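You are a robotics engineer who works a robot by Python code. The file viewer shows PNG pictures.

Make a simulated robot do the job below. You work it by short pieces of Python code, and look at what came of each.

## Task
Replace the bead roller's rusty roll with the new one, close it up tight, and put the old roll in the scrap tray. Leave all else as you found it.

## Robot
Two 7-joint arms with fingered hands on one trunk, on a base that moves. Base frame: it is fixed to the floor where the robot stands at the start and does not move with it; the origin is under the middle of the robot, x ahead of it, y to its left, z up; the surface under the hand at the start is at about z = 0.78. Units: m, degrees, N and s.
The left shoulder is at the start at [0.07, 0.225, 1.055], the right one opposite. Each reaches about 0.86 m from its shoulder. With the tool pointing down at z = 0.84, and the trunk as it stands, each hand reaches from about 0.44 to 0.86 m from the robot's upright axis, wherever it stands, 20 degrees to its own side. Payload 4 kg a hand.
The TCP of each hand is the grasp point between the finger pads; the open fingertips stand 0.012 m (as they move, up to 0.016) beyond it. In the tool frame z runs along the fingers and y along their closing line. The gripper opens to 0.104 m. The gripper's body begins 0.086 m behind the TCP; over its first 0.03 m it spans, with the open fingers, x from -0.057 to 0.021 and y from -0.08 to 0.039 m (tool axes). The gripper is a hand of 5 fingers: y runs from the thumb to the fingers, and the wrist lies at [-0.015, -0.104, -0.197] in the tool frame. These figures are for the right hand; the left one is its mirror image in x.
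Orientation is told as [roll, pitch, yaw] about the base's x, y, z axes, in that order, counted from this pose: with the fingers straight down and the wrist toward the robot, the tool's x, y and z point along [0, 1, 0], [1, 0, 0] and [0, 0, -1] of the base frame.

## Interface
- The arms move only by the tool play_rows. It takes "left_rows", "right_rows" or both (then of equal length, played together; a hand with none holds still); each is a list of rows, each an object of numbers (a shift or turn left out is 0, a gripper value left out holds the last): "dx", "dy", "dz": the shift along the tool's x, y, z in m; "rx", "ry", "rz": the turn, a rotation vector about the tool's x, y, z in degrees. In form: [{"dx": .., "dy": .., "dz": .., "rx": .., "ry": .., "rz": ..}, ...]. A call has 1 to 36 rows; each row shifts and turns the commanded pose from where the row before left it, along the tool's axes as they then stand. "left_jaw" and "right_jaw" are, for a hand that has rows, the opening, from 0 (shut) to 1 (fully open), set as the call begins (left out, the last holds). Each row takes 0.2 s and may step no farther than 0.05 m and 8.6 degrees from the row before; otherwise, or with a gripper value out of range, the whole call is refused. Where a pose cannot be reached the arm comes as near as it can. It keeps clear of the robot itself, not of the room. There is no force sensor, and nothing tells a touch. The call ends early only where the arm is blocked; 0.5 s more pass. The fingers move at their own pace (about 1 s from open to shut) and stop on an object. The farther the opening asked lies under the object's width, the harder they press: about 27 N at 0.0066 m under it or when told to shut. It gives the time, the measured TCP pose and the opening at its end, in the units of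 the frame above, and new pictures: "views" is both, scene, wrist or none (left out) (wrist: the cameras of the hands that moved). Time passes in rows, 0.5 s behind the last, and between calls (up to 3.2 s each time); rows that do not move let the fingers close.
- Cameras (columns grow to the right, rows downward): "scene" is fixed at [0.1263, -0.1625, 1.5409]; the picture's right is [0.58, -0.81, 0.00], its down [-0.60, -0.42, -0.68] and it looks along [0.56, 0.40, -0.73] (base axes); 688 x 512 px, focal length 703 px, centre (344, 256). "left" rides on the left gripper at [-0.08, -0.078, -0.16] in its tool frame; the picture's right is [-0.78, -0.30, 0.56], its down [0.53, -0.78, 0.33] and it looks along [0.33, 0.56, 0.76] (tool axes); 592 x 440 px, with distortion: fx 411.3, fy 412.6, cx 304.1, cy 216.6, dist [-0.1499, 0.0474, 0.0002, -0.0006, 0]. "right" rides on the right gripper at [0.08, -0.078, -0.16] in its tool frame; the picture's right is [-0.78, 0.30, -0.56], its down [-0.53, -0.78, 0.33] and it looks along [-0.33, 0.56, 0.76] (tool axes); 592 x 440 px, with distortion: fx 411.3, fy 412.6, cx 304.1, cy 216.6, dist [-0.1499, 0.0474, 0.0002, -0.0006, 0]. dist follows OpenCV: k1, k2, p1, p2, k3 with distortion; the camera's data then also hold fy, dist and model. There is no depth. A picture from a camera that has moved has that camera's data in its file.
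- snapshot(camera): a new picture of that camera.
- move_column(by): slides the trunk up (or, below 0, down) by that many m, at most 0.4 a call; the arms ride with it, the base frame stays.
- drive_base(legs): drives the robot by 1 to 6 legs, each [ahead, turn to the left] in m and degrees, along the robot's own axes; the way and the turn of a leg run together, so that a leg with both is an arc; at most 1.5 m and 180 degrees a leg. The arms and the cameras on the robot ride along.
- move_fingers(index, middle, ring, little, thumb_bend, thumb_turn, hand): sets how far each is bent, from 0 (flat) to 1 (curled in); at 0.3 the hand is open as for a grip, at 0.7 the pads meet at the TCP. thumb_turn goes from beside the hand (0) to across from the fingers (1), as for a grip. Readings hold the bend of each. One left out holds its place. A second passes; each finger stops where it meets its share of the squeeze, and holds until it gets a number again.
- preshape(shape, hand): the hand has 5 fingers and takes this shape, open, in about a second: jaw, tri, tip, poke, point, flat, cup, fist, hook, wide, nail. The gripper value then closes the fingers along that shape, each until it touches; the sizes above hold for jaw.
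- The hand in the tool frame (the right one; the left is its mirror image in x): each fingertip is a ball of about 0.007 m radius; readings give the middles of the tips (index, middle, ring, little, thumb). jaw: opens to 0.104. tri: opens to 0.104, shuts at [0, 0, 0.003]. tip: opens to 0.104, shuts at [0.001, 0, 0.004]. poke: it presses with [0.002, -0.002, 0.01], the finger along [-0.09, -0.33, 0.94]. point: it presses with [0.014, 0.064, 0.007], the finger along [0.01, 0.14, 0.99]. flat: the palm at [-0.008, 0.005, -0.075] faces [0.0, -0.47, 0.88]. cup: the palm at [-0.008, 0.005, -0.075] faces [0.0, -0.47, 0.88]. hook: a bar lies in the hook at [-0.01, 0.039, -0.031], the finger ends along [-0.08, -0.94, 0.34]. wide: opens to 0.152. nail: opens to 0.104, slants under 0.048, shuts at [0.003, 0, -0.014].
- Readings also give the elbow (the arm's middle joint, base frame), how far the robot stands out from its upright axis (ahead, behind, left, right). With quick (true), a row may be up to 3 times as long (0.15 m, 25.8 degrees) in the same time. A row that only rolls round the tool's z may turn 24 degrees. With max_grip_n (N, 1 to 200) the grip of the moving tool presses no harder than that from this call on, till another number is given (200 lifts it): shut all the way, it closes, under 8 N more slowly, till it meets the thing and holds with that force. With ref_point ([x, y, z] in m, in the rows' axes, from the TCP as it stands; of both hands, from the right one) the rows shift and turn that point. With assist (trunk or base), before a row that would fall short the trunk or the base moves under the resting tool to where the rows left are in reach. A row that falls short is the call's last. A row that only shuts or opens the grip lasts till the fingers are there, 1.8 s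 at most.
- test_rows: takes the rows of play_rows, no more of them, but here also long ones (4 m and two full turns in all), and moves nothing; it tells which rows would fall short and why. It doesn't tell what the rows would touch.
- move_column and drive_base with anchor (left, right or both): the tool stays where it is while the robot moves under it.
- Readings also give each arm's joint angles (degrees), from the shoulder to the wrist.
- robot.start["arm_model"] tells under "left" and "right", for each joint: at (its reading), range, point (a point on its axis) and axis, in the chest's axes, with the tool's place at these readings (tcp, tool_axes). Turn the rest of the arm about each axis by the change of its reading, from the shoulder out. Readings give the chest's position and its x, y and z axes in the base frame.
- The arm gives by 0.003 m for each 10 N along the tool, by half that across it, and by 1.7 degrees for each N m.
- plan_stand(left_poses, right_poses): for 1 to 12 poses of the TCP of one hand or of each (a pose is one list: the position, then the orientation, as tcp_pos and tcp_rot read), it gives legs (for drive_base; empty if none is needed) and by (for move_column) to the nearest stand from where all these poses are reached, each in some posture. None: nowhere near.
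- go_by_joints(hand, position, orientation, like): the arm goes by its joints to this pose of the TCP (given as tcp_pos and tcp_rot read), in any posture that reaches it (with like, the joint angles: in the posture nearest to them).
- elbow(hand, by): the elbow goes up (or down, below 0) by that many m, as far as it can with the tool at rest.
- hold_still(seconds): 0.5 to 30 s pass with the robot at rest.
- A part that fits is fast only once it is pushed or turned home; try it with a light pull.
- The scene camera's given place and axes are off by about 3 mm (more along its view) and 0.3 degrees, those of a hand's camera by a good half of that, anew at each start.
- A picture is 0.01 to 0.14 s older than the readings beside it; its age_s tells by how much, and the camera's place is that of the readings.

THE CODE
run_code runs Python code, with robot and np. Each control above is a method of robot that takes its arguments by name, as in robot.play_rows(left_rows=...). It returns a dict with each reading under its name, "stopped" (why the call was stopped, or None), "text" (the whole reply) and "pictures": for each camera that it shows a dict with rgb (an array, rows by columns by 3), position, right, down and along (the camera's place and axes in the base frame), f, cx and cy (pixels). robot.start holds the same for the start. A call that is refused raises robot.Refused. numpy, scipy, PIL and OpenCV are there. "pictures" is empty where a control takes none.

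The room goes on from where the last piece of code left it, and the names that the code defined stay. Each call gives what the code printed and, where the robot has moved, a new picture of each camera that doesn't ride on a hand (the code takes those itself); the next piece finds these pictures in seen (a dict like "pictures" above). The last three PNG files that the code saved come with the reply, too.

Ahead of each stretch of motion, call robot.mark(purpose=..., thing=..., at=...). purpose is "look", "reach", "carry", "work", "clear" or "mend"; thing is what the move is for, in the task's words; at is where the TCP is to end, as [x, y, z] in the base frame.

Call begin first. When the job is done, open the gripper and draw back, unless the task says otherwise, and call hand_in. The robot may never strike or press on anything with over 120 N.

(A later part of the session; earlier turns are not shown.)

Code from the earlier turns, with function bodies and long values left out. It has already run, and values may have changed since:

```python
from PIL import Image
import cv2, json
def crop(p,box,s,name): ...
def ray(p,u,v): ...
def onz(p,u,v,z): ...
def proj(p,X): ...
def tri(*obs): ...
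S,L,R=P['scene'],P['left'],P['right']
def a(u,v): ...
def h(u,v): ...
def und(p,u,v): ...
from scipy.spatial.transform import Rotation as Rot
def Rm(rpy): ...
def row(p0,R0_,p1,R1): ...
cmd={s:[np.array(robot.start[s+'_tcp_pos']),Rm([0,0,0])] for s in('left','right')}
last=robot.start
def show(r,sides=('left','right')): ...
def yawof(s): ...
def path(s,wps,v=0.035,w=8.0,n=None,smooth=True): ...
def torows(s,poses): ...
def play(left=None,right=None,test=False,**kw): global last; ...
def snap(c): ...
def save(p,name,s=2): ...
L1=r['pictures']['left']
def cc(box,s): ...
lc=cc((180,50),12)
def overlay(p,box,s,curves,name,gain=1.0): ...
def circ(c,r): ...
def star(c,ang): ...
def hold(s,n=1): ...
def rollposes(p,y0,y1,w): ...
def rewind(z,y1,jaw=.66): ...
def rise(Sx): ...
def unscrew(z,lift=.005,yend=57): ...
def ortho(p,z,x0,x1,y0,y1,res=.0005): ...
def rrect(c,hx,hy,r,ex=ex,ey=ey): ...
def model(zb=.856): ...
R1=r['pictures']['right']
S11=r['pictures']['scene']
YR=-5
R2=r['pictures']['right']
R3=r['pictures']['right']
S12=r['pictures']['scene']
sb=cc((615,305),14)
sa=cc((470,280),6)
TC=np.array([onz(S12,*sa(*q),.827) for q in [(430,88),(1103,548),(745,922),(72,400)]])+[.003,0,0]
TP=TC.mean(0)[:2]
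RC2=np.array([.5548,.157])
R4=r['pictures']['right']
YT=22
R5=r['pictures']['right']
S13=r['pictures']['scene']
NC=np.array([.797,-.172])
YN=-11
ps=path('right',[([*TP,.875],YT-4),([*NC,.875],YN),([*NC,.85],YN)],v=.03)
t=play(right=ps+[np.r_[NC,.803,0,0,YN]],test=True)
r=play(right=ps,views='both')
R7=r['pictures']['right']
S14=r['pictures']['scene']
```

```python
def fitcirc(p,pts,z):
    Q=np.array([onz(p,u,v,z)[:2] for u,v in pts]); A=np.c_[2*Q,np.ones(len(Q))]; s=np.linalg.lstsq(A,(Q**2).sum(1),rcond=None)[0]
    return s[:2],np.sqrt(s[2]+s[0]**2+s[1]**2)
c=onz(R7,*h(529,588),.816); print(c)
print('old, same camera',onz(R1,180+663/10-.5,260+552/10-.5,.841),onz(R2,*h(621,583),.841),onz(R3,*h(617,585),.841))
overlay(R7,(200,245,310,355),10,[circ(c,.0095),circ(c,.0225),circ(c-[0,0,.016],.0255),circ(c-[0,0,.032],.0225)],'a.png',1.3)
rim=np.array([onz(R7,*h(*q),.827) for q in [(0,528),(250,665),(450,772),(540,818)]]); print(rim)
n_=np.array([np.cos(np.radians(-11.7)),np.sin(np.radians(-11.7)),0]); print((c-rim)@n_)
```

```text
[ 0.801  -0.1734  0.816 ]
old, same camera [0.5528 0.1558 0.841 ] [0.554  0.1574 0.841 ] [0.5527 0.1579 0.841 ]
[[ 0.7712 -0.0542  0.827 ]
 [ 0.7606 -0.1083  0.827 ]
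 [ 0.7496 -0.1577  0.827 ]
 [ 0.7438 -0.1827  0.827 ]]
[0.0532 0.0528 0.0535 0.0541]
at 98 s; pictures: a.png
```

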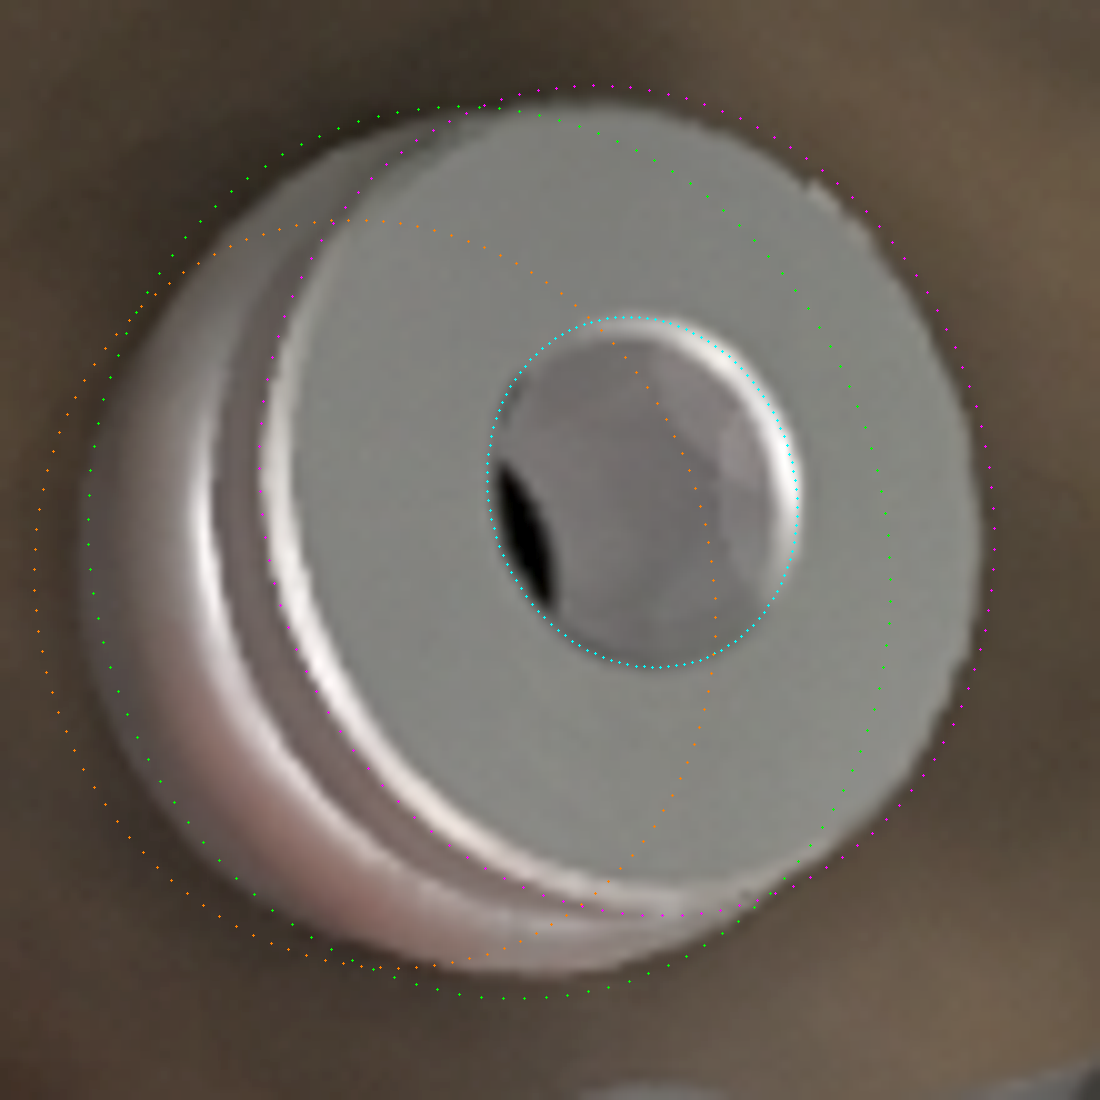

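```python
def tool(r,s): return np.array(r[s+'_tcp_pos']),Rm(r[s+'_tcp_rot'])
tp,tR=tool(last,'right')
crop(R7,(235,335,385,425),9,'a.png')
def onplane_tool(p,u,v,x=0):
    o,d=ray(p,u,v); o=tR.T@(o-tp); d=tR.T@d; return o+d*(x-o[0])/d[0]
for q in [(500,772),(525,795),(550,803),(575,809),(600,812),(630,808),(675,818)]: print(onplane_tool(R7,*h(*q)))
# rim height: left end rim line seen in R5, R, S12, R7
for z in (.818,.822,.826,.83):
    def line(p,qs): 
        Q=np.array([onz(p,*q,z) for q in qs]); return (Q@n_).round(4)
    print(z,'far rim outer: R7',line(R7,[h(0,528),h(450,772)]),'R5',line(R5,[h(665,252),h(712,337)]),'R',line(R,[h(520,340),h(660,480)]),'S',line(S12,[sa(520,140),sa(1000,468)]),'L1',line(L1,[h(415,270),h(448,140)]))
print('roll',[ (z,round(onz(R7,*h(529,588),z)@n_,4),round(onz(S11,*sb(558,428),z)@n_,4),round(onz(L1,*lc(280,365),z)@n_,4)) for z in(.81,.813,.816)])
```

```text
[ 0.     -0.0453  0.0119]
[ 0.     -0.0502 -0.0031]
[ 0.     -0.0516 -0.0141]
[ 0.     -0.0524 -0.0237]
[ 0.     -0.0527 -0.0321]
[ 0.     -0.0518 -0.0407]
[ 0.     -0.0531 -0.0532]
0.818 far rim outer: R7 [0.7678 0.7675] R5 [0.7639 0.7636] R [0.7674 0.7661] S [0.7642 0.7643] L1 [0.7709 0.7738]
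0.822 far rim outer: R7 [0.7671 0.7668] R5 [0.7592 0.7589] R [0.7641 0.7629] S [0.7608 0.7609] L1 [0.7655 0.7684]
0.826 far rim outer: R7 [0.7664 0.7661] R5 [0.7544 0.7541] R [0.7609 0.7596] S [0.7575 0.7576] L1 [0.7601 0.763 ]
0.83 far rim outer: R7 [0.7657 0.7654] R5 [0.7496 0.7493] R [0.7576 0.7564] S [0.7541 0.7542] L1 [0.7547 0.7575]
roll [(0.81, np.float64(0.8221), np.float64(0.8191), np.float64(0.8265)), (0.813, np.float64(0.8208), np.float64(0.8163), np.float64(0.822)), (0.816, np.float64(0.8195), np.float64(0.8136), np.float64(0.8175))]
at 98 s; pictures: a.png
```

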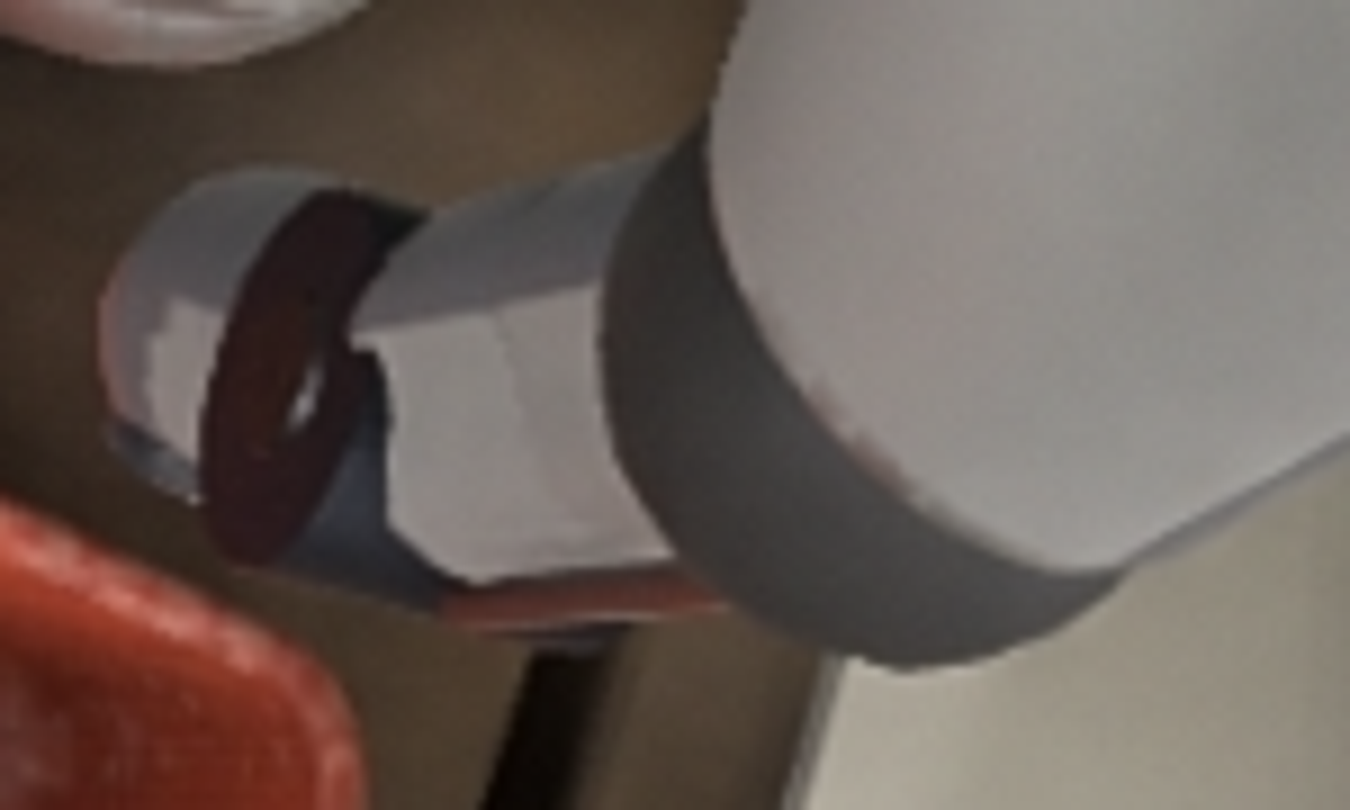

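```python
c=onz(R7,*h(529,588),.8135); tgt=c[:2]+.0028*n_[:2]; NC=cmd['right'][0][:2]+tgt-tp[:2]; print(c,NC)
ZN=.8025
ps=[np.r_[cmd['right'][0][:2]*(1-f)+NC*f,z,0,0,YN] for f,z in((.6,.846),(1,.838),(1,.828),(1,.817),(1,.808),(1,ZN))]
r=play(right=ps,views='wrist'); R8=r['pictures']['right']; save(R8,'a.png')
```

```text
[ 0.8018 -0.1746  0.8135] [ 0.8061 -0.1742]
t 99.2 stopped None
right [0.8042, -0.1758, 0.8033] [-0.1, 0.2, -10.8] open 0.063 cmd [ 0.8061 -0.1742  0.8025] [  0.   0. -11.]
  tips [[0.0092, 0.0382, 0.0037], [-0.0086, 0.0377, 0.0037], [-0.0243, -0.008, -0.0564], [-0.0358, -0.0081, -0.062], [-0.0002, -0.0391, 0.0034]] bend [0.46, 0.46, 0.95, 0.96, 0.45, 1.0]
  q [84.8, 7.2, -87.2, 25.1, -114.9, 54.8, -144.1] elbow [0.3971, -0.2473, 1.0254]
at 99 s; pictures: scene, a.png
```

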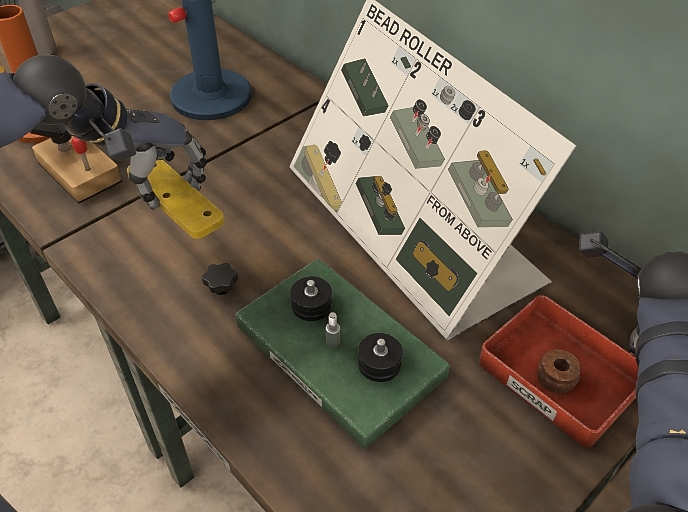

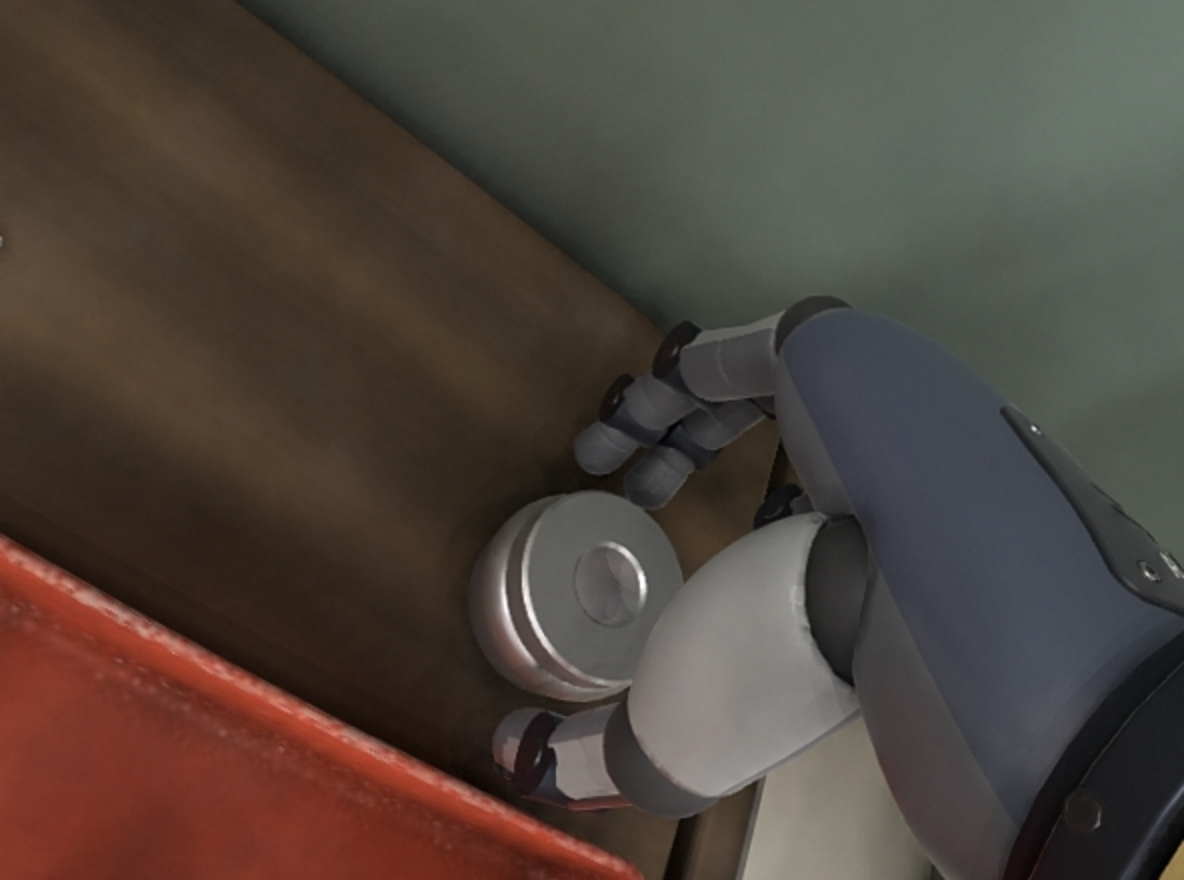

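```python
r=play(right=[np.r_[NC,.8015,0,0,YN]]*1)
r=play(right=hold('right'),right_jaw=0.,views='wrist'); R9=r['pictures']['right']
assert r['right_opening']>.03
robot.mark(purpose='carry',thing='new roll',at=[.5548,.157,.8275])
ps=path('right',[([*NC,.86],YN),([.75,-.15,.895],YN),([.60,-.02,.91],-8),([*RC2,.91],YR),([*RC2,.895],YR)],v=.03)
play(right=ps,test=True)
r=play(right=ps,views='both'); R10=r['pictures']['right']; save(R10,'a.png')
bx=(225,230,365,370)
Image.fromarray(np.vstack([np.hstack([np.array(crop(x,bx,5,'b.png')) for x in y]) for y in((R3,R4),(R9,R10))])).save('b.png')
```

```text
t 99.9 stopped None
right [0.8055, -0.1745, 0.8026] [-0.3, 0.2, -10.8] open 0.063 cmd [ 0.8061 -0.1742  0.8015] [  0.   0. -11.]
  tips [[0.0092, 0.0382, 0.0037], [-0.0086, 0.0377, 0.0037], [-0.0243, -0.008, -0.0564], [-0.0358, -0.0081, -0.062], [-0.0002, -0.0391, 0.0034]] bend [0.46, 0.46, 0.95, 0.96, 0.45, 1.0]
  q [84.7, 6.6, -87.1, 24.1, -114.7, 54.5, -144.7] elbow [0.4, -0.2441, 1.0234]
t 101.2 stopped None
right [0.8054, -0.1749, 0.8028] [-0.2, 0.3, -10.8] open 0.0417 cmd [ 0.8061 -0.1742  0.8015] [  0.   0. -11.]
  tips [[0.0095, 0.0269, 0.0035], [-0.0087, 0.0283, 0.004], [-0.0256, -0.006, -0.0582], [-0.0362, -0.0074, -0.0643], [-0.0003, -0.0295, 0.0036]] bend [0.55, 0.54, 0.96, 0.98, 0.53, 1.0]
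  q [84.7, 6.7, -87.1, 24.1, -114.7, 54.5, -144.6] elbow [0.4, -0.2441, 1.0234]
19 every row is in reach
right fingertips at the last pose, as now bent (base frame): [[0.582, 0.164, 0.892], [0.582, 0.146, 0.892], [0.545, 0.133, 0.954], [0.543, 0.122, 0.96], [0.525, 0.16, 0.893]]
t 105.5 stopped None
right [0.5548, 0.1587, 0.8959] [-0.1, 0.2, -5.3] open 0.0349 cmd [0.5548 0.157  0.895 ] [ 0.  0. -5.]
  tips [[0.0103, 0.0247, 0.0047], [-0.0087, 0.0283, 0.004], [-0.0252, -0.0037, -0.0653], [-0.0378, -0.0045, -0.0697], [-0.0002, -0.0284, 0.0033]] bend [0.56, 0.54, 1.0, 1.0, 0.55, 1.0]
  q [95.0, -9.1, -89.0, 74.0, -122.2, 90.4, -92.2] elbow [0.391, -0.1534, 1.085]
at 105 s; pictures: scene, a.png, b.png
```

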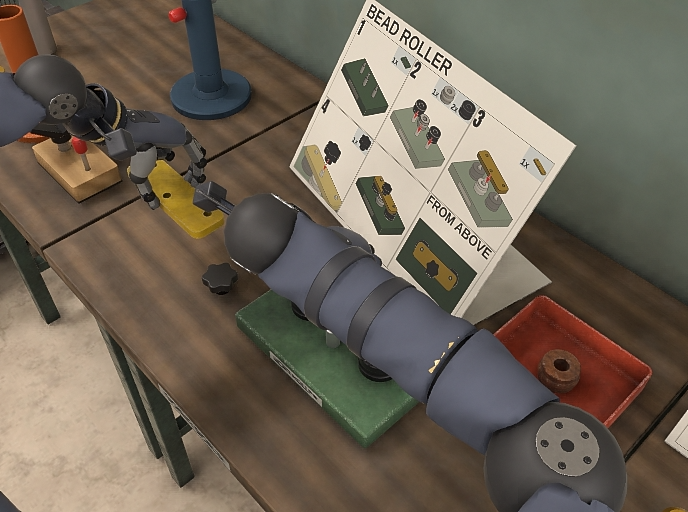

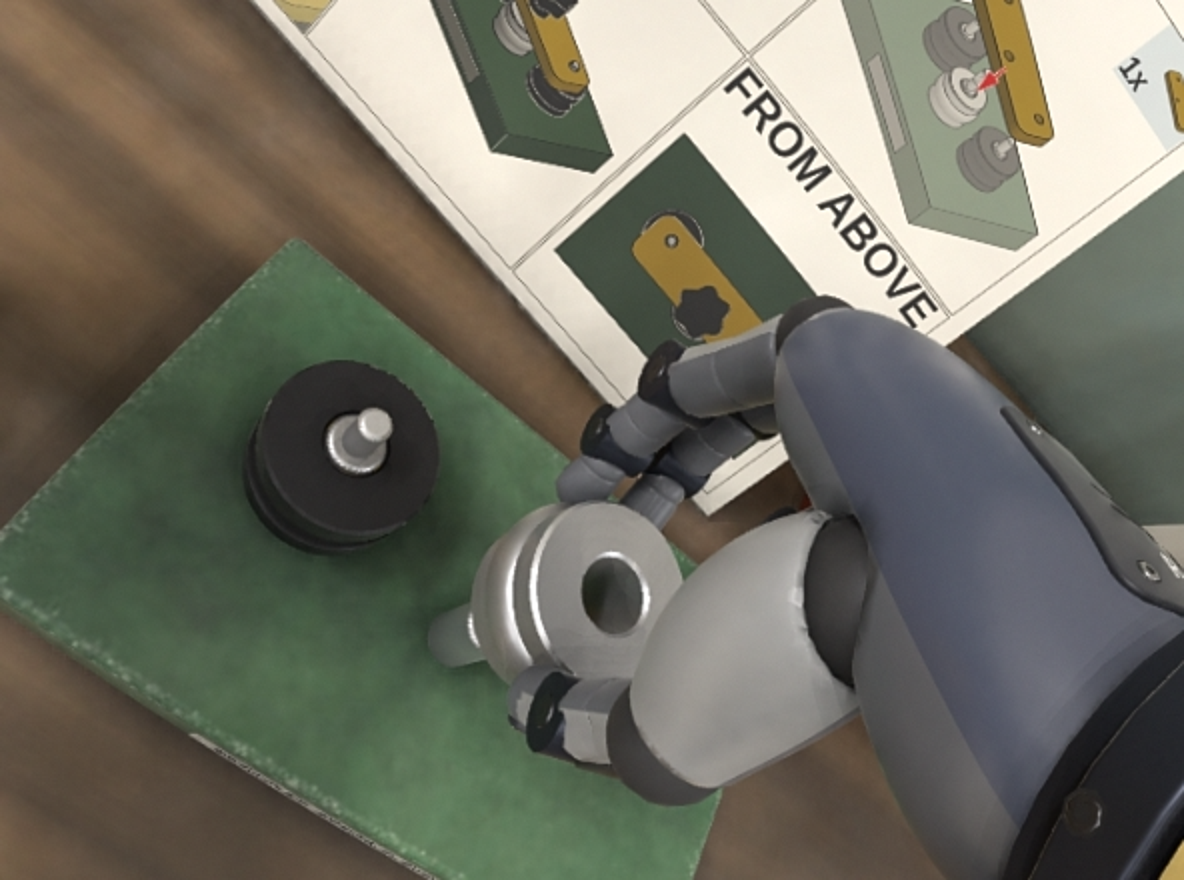

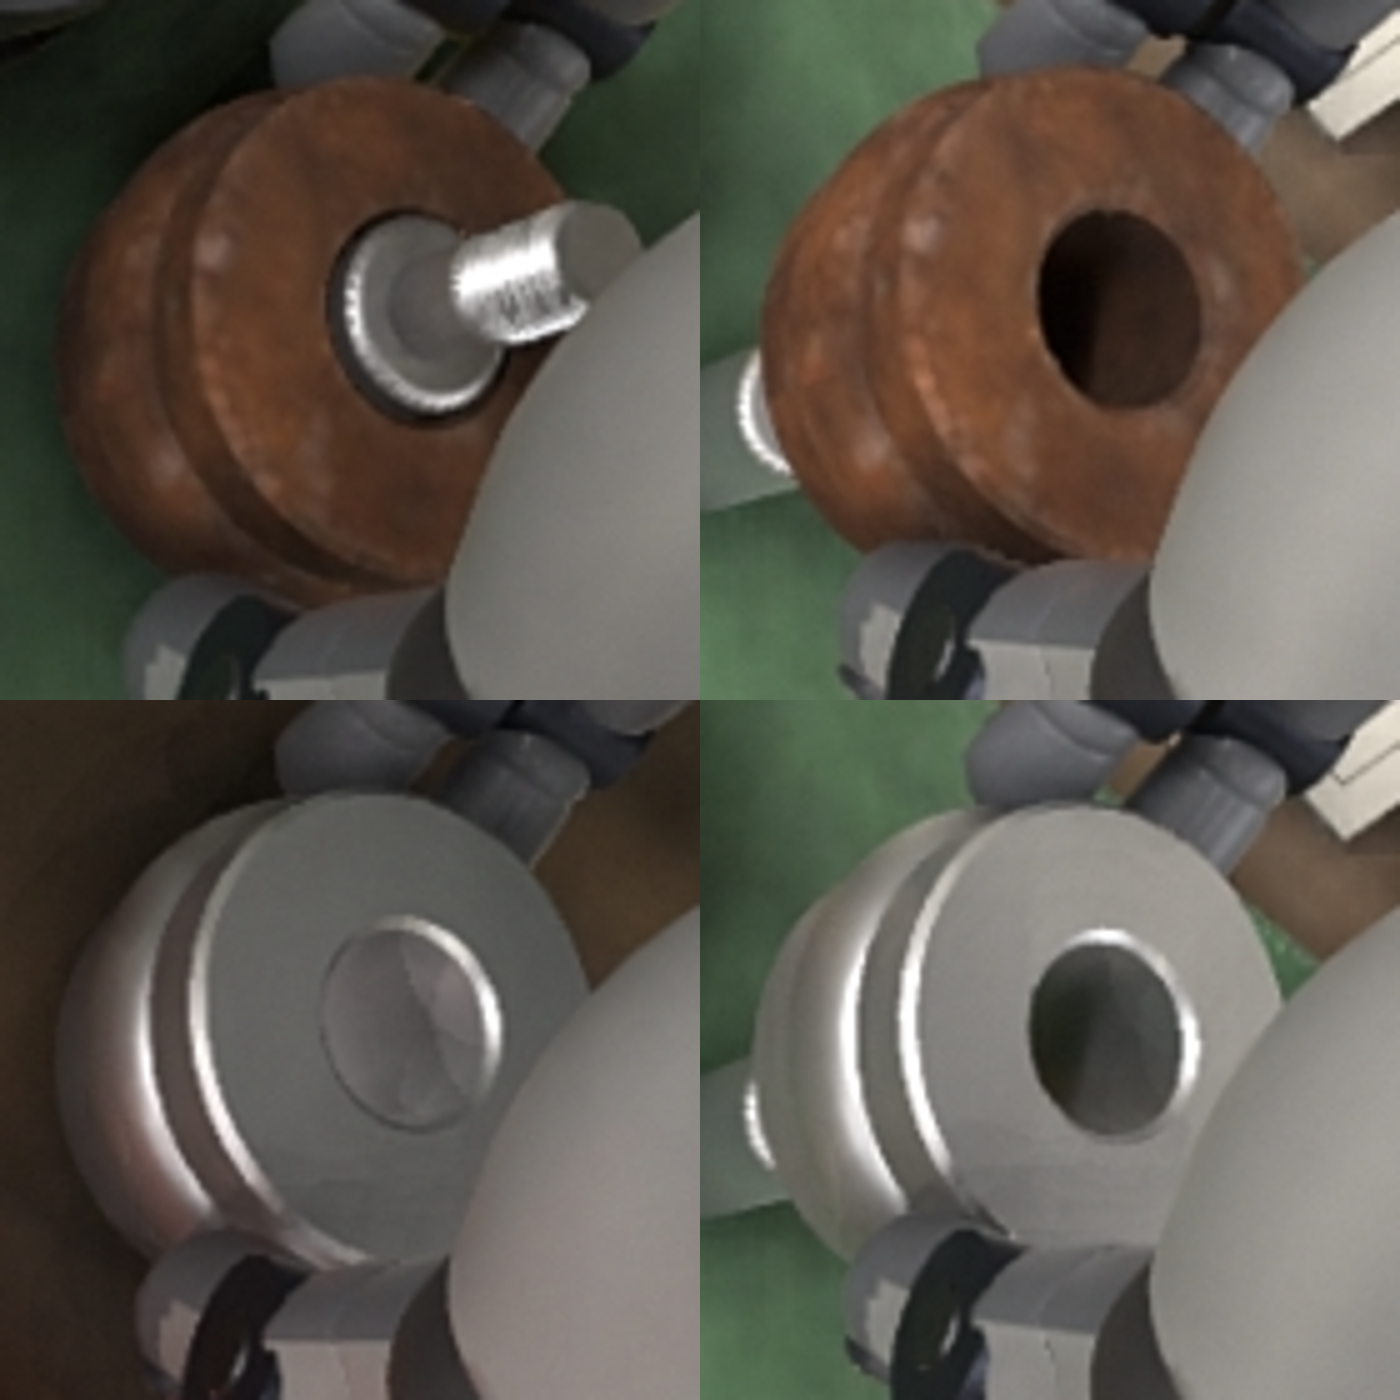

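```python
def gridcrop(p,box,s,name,gain=1.):
    im=overlay(p,box,s,[],name,gain)
    for x in range(0,im.shape[1],100):
        for y in range(0,im.shape[0],100): cv2.drawMarker(im,(x,y),(255,0,0),cv2.MARKER_CROSS,7,1)
    Image.fromarray(im).save(name)
gridcrop(R10,(230,240,350,360),10,'a.png'); gridcrop(R8,(230,240,350,360),10,'b.png',1.3)
```

```text
at 105 s; pictures: a.png, b.png
```

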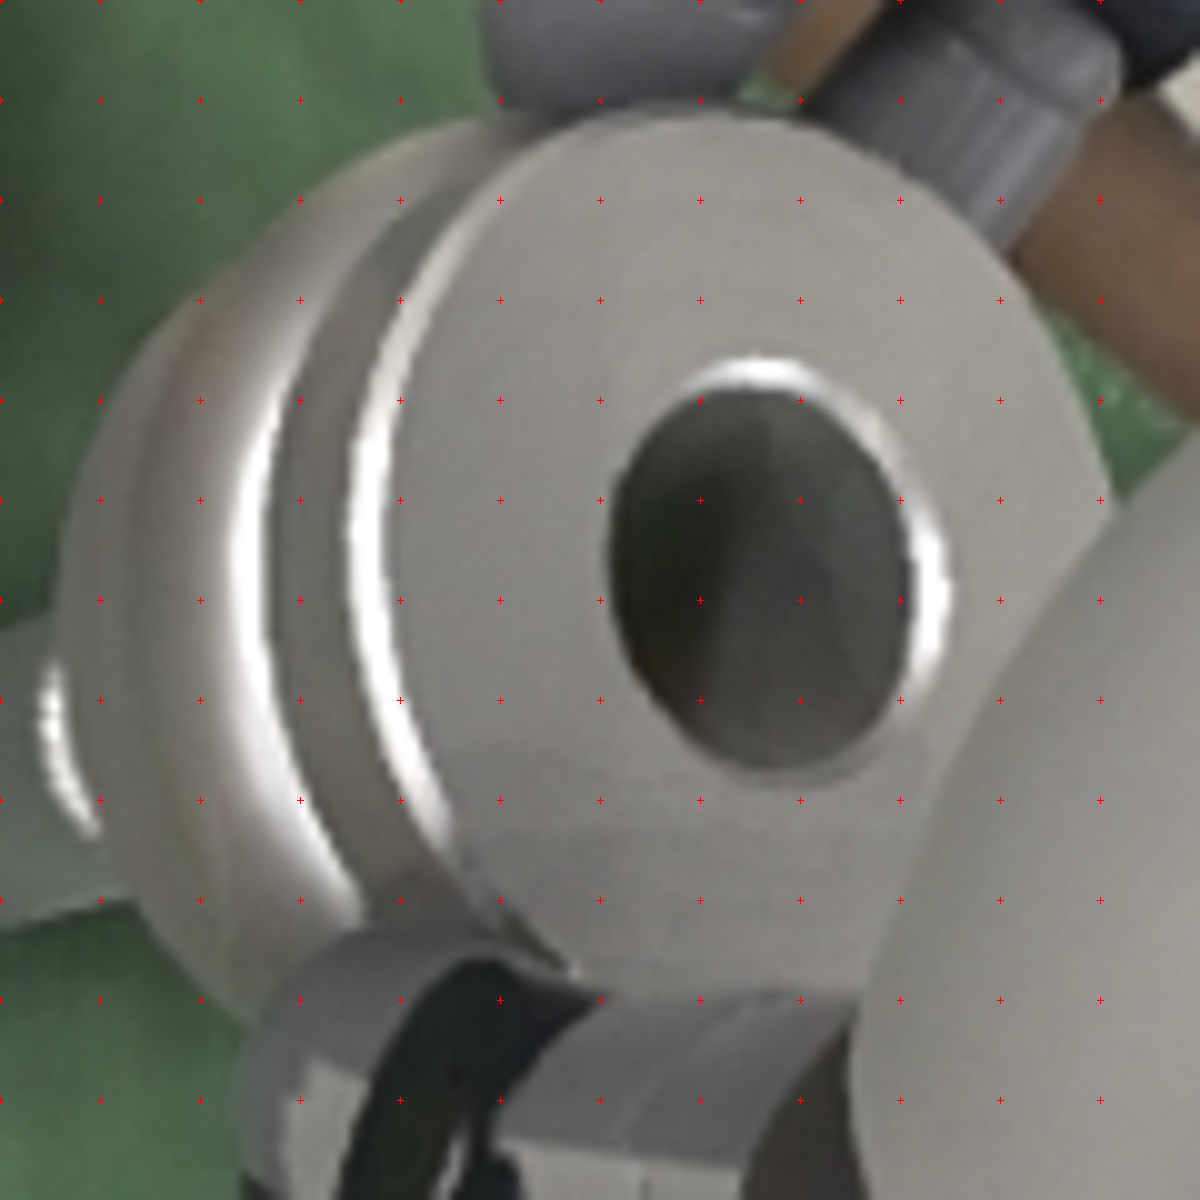

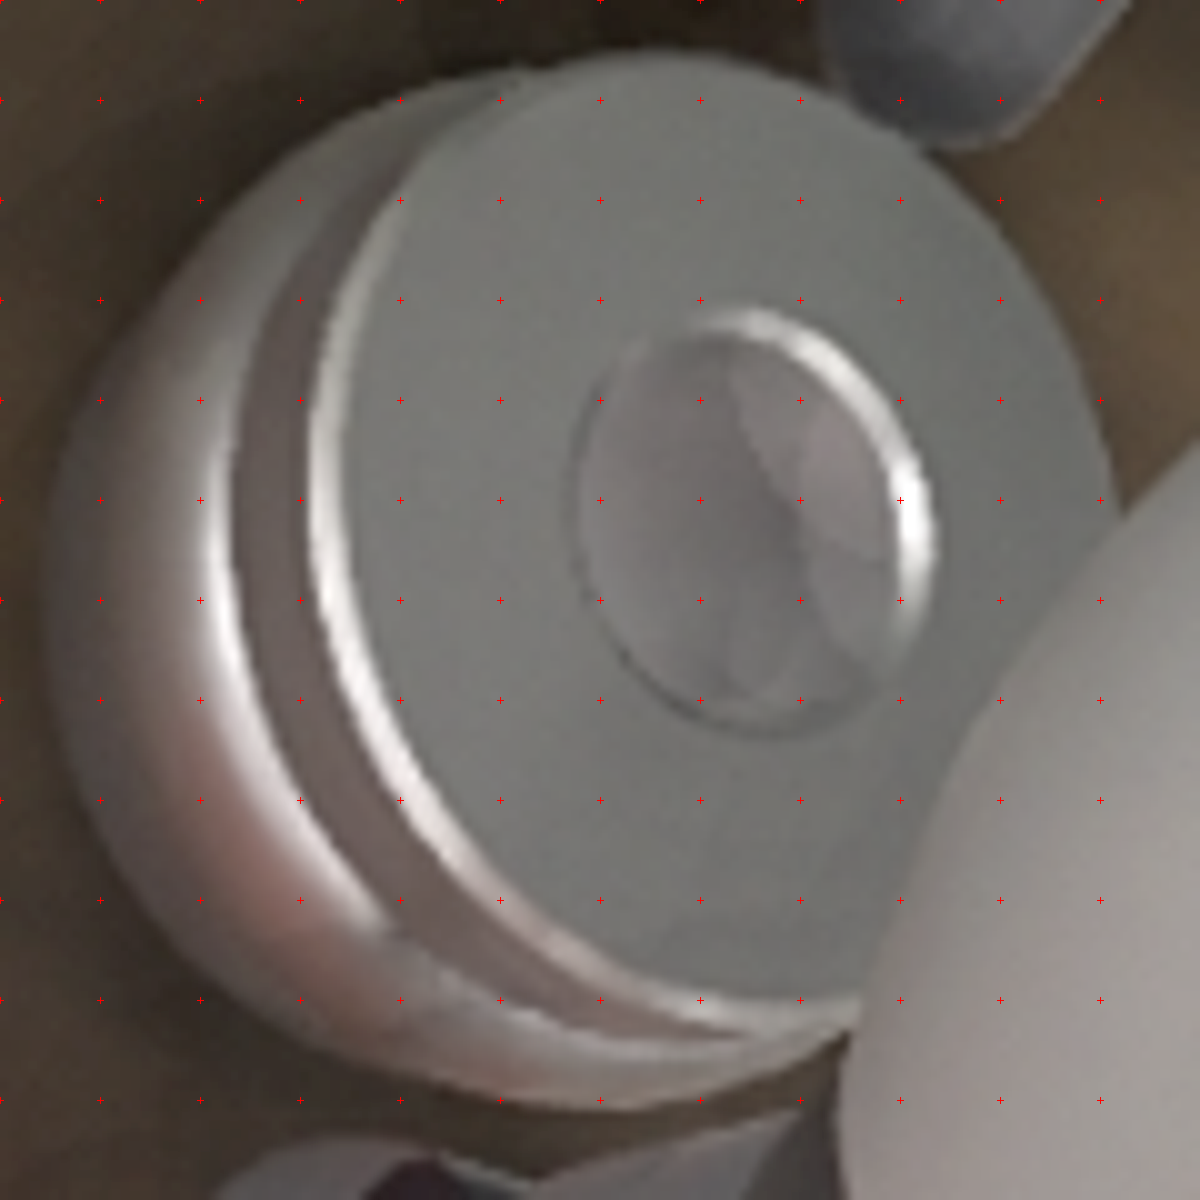

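```python
from scipy.optimize import least_squares
g=cc((230,240),10)
E8=dict(far=[(665,50),(800,82),(900,138),(1000,235),(1070,355),(1115,490)],
 near=[(400,178),(335,300),(308,450),(315,600),(350,720),(400,808),(500,922),(600,985),(700,1022)],
 crease=[(300,232),(245,370),(230,500),(250,670),(300,800),(400,935),(500,1005),(600,1040),(700,1045)],
 bore=[(735,308),(570,490),(600,630),(700,725),(780,740),(935,550),(900,420),(830,342)],
 bead=[(400,95),(300,152),(200,255),(100,372),(50,520),(45,640),(100,840),(200,965),(300,1037),(400,1075),(600,1110),(750,1080)])
E10=dict(far=[(700,110),(800,120),(900,165),(1000,255),(1060,355),(1110,495)],
 near=[(500,165),(440,232),(400,297),(362,400),(348,530),(360,680),(400,802),(440,857)],
 crease=[(400,220),(330,305),(283,410),(268,550),(280,700),(320,820),(365,900)],
 bore=[(760,355),(605,550),(625,675),(700,762),(790,790),(950,600),(915,470),(860,400)],
 bead=[(400,138),(300,205),(200,292),(100,425),(60,560),(55,650),(100,835),(150,922),(230,1005)])
def rays(p,E): return {k:[ray(p,*g(*q)) for q in v] for k,v in E.items()}
tt=np.linspace(0,2*np.pi,1440)
def res(RY,pose,m):
    c=pose[:3]; Rr=Rot.from_rotvec([pose[3],pose[4],0]).as_matrix(); out=[]
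    rf,rn,hn,hc,rb,Rb,hb,rt=m
    par=dict(far=(rf,0),near=(rn,hn),crease=(rn,hc),bore=(rb,0))
    for k,v in RY.items():
        for o,d in v:
            o=Rr.T@(o-c); d=Rr.T@d
            if k=='bead':
                C=np.c_[Rb*np.cos(tt),Rb*np.sin(tt),hb+0*tt]-o
                out.append(np.linalg.norm(np.cross(C,d),axis=1).min()-rt)
            else:
                X=o+d*(par[k][1]-o[2])/d[2]; out.append(np.hypot(*X[:2])-par[k][0])
    return np.array(out)*1000
RY8=rays(R8,E8); RY10=rays(R10,E10)
s=least_squares(lambda x:np.r_[res(RY8,np.r_[x[:2],.8135,0,0],x[2:]),(x[8]+.015)*300],[.802,-.175,.022,.022,-.001,-.007,.0095,.017,-.015,.008],x_scale=.001)
M=s.x[2:]; print(s.x,np.abs(s.fun).max())
s8=least_squares(lambda x:res(RY8,x,M),np.r_[s.x[:2],.8135,0,0],x_scale=[.001]*3+[.02]*2); print('check',s8.x[:3],np.degrees(s8.x[3:]))
s10=least_squares(lambda x:res(RY10,x,M),[.553,.157,.907,0,0],x_scale=[.001]*3+[.02]*2); print(s10.x[:3],np.degrees(s10.x[3:]),np.abs(s10.fun).max())
ax=Rot.from_rotvec([*s10.x[3:],0]).apply([0,0,1]); print('axis',ax,'bottom',s10.x[:3]-.03*ax)
print('post foot / left pin in R10, R4, R1',onz(R10,*h(375,426),.857),onz(R4,*h(374,425),.857),onz(R1,*h(373,429),.857),onz(R2,*h(480,313),.857))
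print('stud R1',onz(R1,180+882/10-.5,260+478/10-.5,.867))
```

```text
[ 0.8029 -0.173   0.0213  0.0223 -0.0007 -0.008   0.0098 -0.     -0.0162
  0.0243] 0.9532207006469549
check [ 0.8029 -0.1729  0.8136] [-0.0874  0.5011]
[0.5506 0.1558 0.9043] [ 3.4241 -0.6259] 0.4802757099623134
axis [-0.0109 -0.0597  0.9982] bottom [0.5509 0.1576 0.8744]
post foot / left pin in R10, R4, R1 [0.5842 0.2119 0.857 ] [0.586  0.2132 0.857 ] [0.5841 0.2125 0.857 ] [0.5852 0.2128 0.857 ]
stud R1 [0.5529 0.156  0.867 ]
at 105 s; pictures: none, as the robot has not moved
```

```python
RC3=RC2+[.0026,-.0011]; O3=[-3.2,.3,YR]
ps=[np.r_[RC2*(1-f)+RC3*f,z,-3.2*f,.3*f,YR] for f,z in((.5,.894),(1,.891),(1,.885),(1,.877),(1,.871),(1,.868))]
r=play(right=ps,views='wrist'); R11=r['pictures']['right']; save(R11,'b.png'); gridcrop(R11,(230,240,350,360),10,'a.png')
```

```text
t 107.1 stopped None
right [0.5579, 0.1559, 0.8695] [-3.3, 0.2, -4.7] open 0.0348 cmd [0.5574 0.1559 0.868 ] [-3.2  0.3 -5. ]
  tips [[0.0088, 0.0249, 0.0037], [-0.0074, 0.0279, 0.0039], [-0.0252, -0.0037, -0.0653], [-0.0378, -0.0045, -0.0697], [-0.0002, -0.0284, 0.0033]] bend [0.56, 0.54, 1.0, 1.0, 0.55, 1.0]
  q [93.5, -10.7, -91.9, 71.3, -122.9, 89.5, -93.7] elbow [0.3884, -0.1452, 1.0735]
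at 107 s; pictures: scene, b.png, a.png
```

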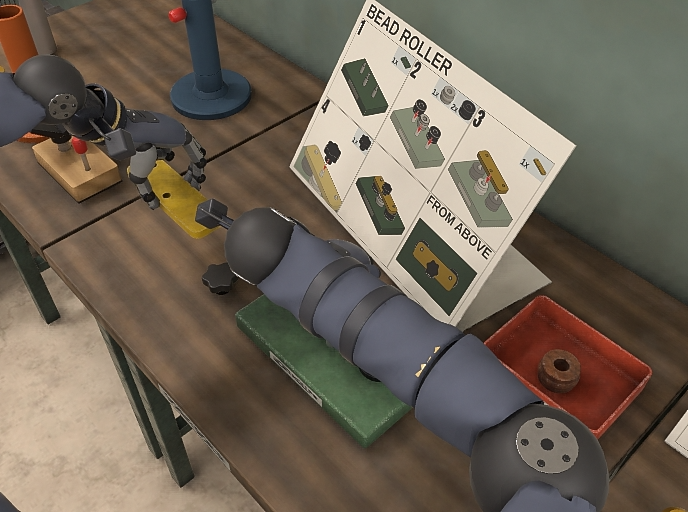

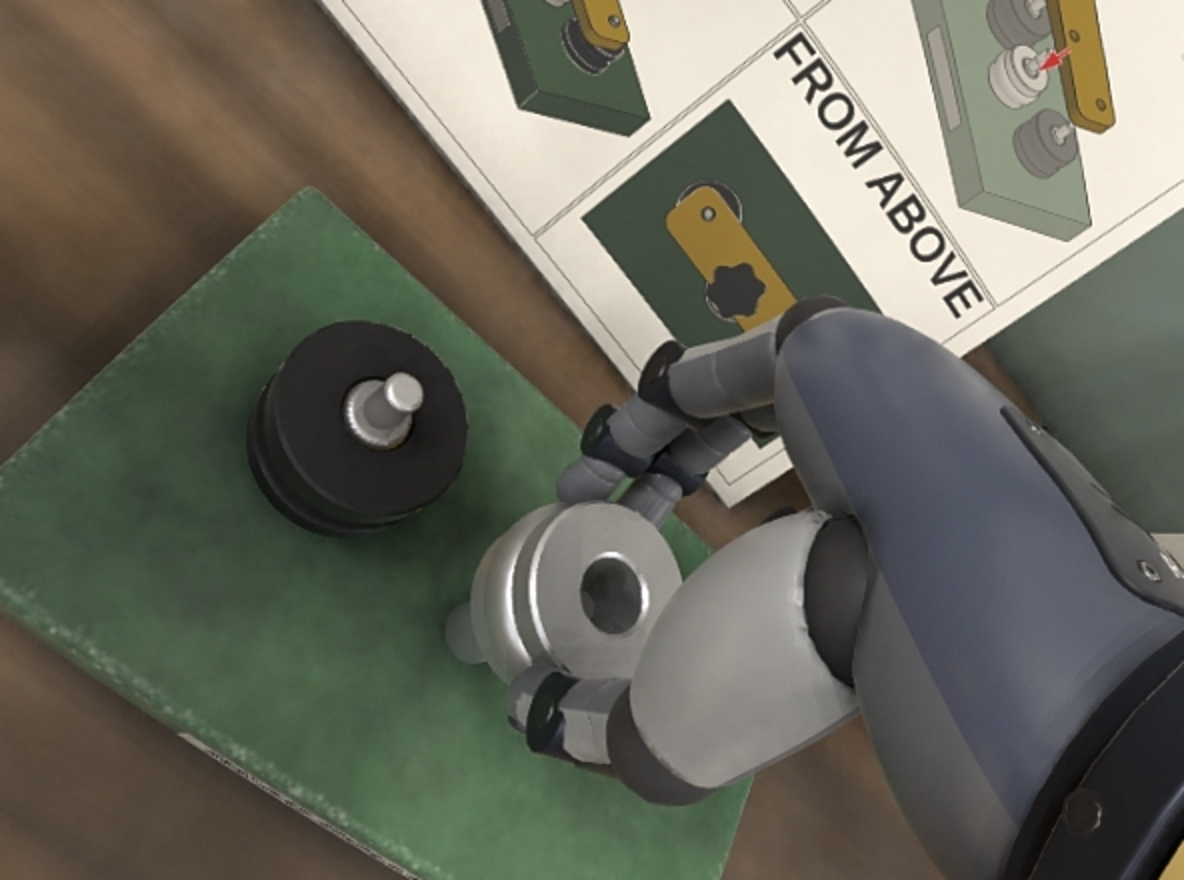

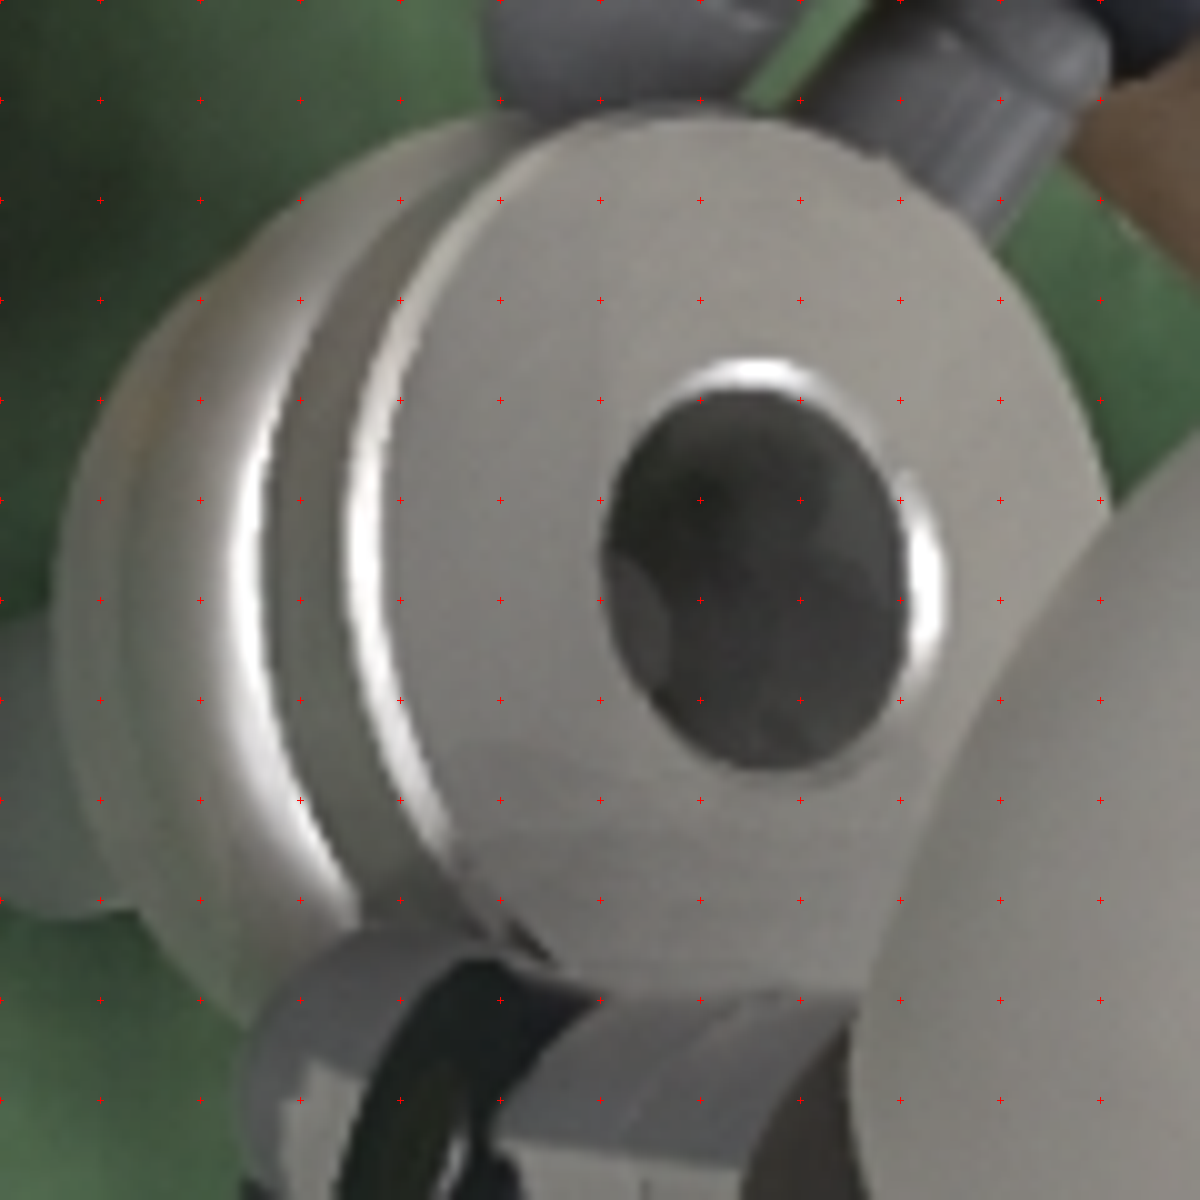

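```python
E11={k:[(u-3,v) for u,v in w] for k,w in E10.items()}
s11=least_squares(lambda x:res(rays(R11,E11),x,M),[.553,.157,.88,0,0],x_scale=[.001]*3+[.02]*2); print(s11.x[:3],np.degrees(s11.x[3:]))
print('stud',onz(R11,*g(600,632),.867),'pin',onz(R11,*h(403,390),.857))
c=s11.x[:3]; st=onz(R11,*g(600,632),.867)
overlay(R11,(205,240,350,360),8,[circ(c,.0098),circ(c,.0213),circ(c-[0,0,.03],.022),circ(st,.0035),circ([*st[:2],.809],.0085)],'a.png',1.5);
```

```text
[0.554  0.155  0.8784] [ 0.4916 -0.276 ]
stud [0.5524 0.1562 0.867 ] pin [0.5841 0.2126 0.857 ]
at 107 s; pictures: a.png
```

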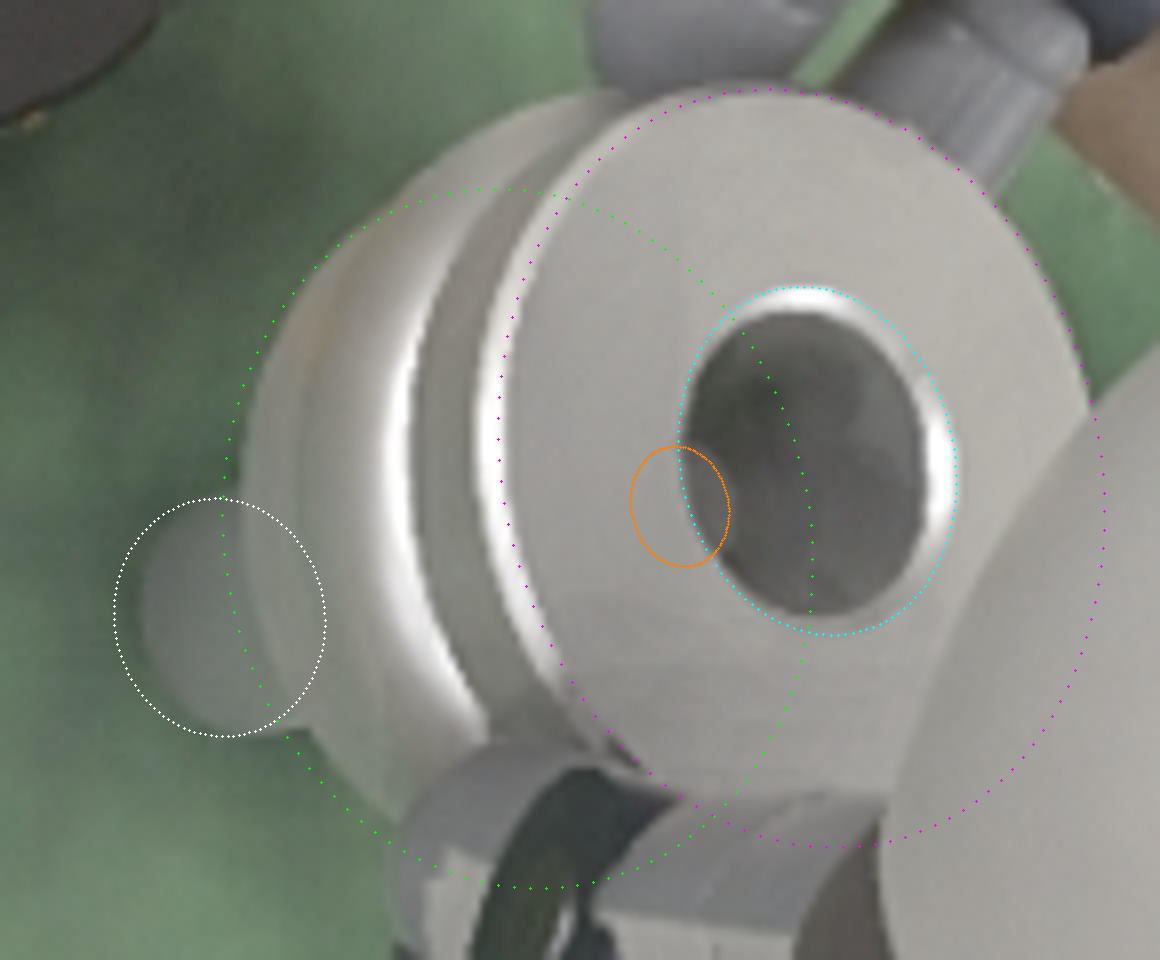

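```python
RC4=RC3+[-.0007,.0003]
ps=[np.r_[RC4,z,O3] for z in (.866,.863,.860,.857,.854)]
r=play(right=ps,views='wrist'); R12=r['pictures']['right']; gridcrop(R12,(230,240,350,360),8,'a.png')
```

```text
t 108.5 stopped None
right [0.5574, 0.1572, 0.8648] [-3.1, 0.1, -4.9] open 0.0352 cmd [0.5567 0.1562 0.854 ] [-3.2  0.3 -5. ]
  tips [[0.0088, 0.0249, 0.0037], [-0.008, 0.0275, 0.0037], [-0.0252, -0.0037, -0.0653], [-0.0378, -0.0045, -0.0697], [-0.0002, -0.0284, 0.0033]] bend [0.56, 0.54, 1.0, 1.0, 0.55, 1.0]
  q [92.9, -10.8, -92.4, 71.0, -123.3, 88.9, -93.4] elbow [0.3877, -0.1432, 1.0697]
at 109 s; pictures: scene, a.png
```

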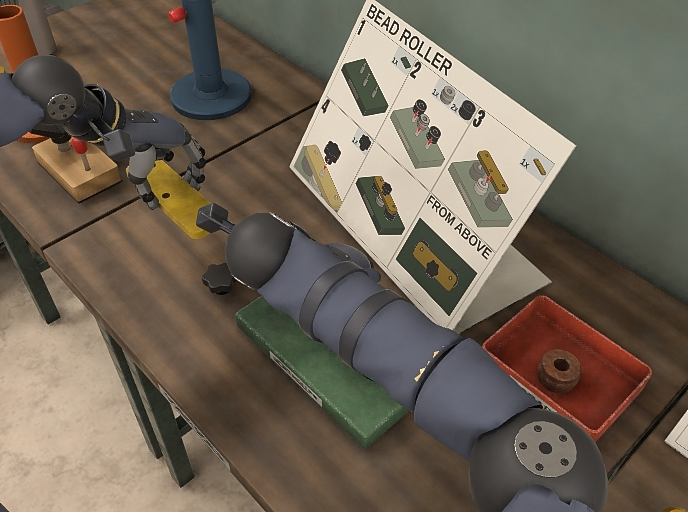

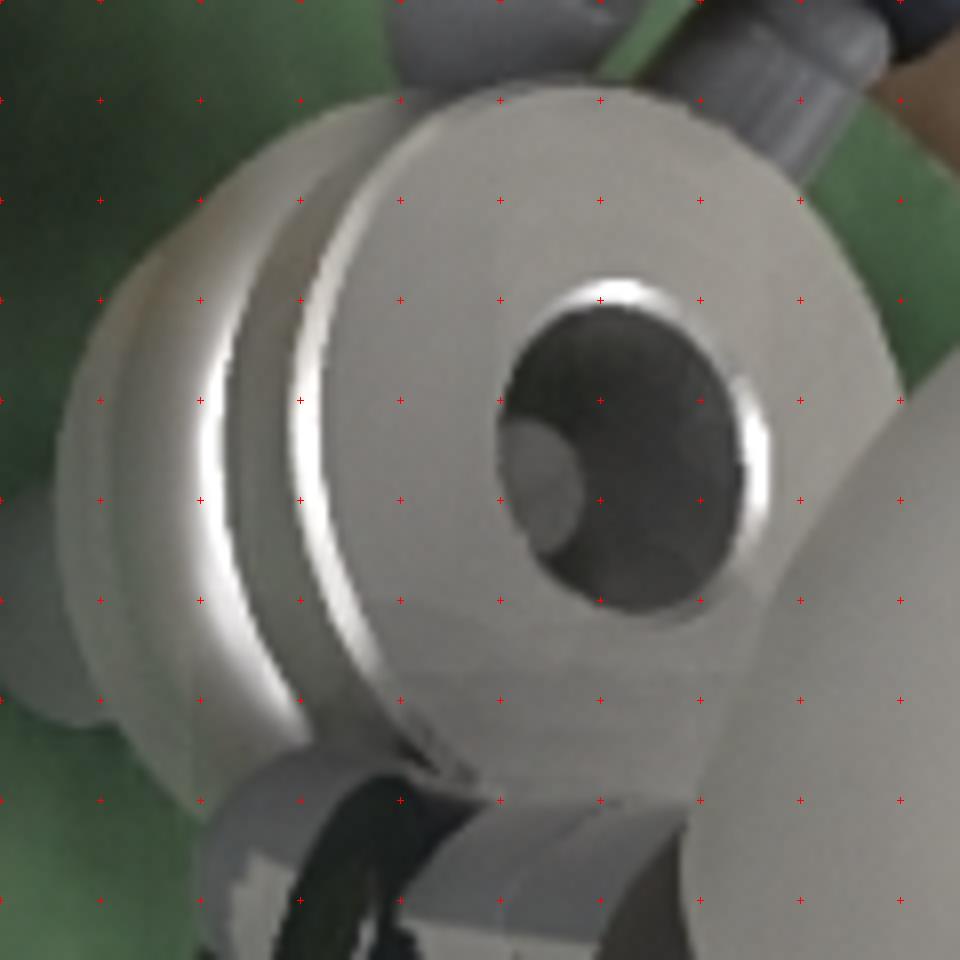

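```python
gridcrop(R2,(230,240,370,360),10,'a.png'); gridcrop(S14,(318,305,348,355),20,'b.png'); gridcrop(R12,(205,240,350,360),10,'c.png',1.3)
```

```text
at 109 s; pictures: a.png, b.png, c.png
```

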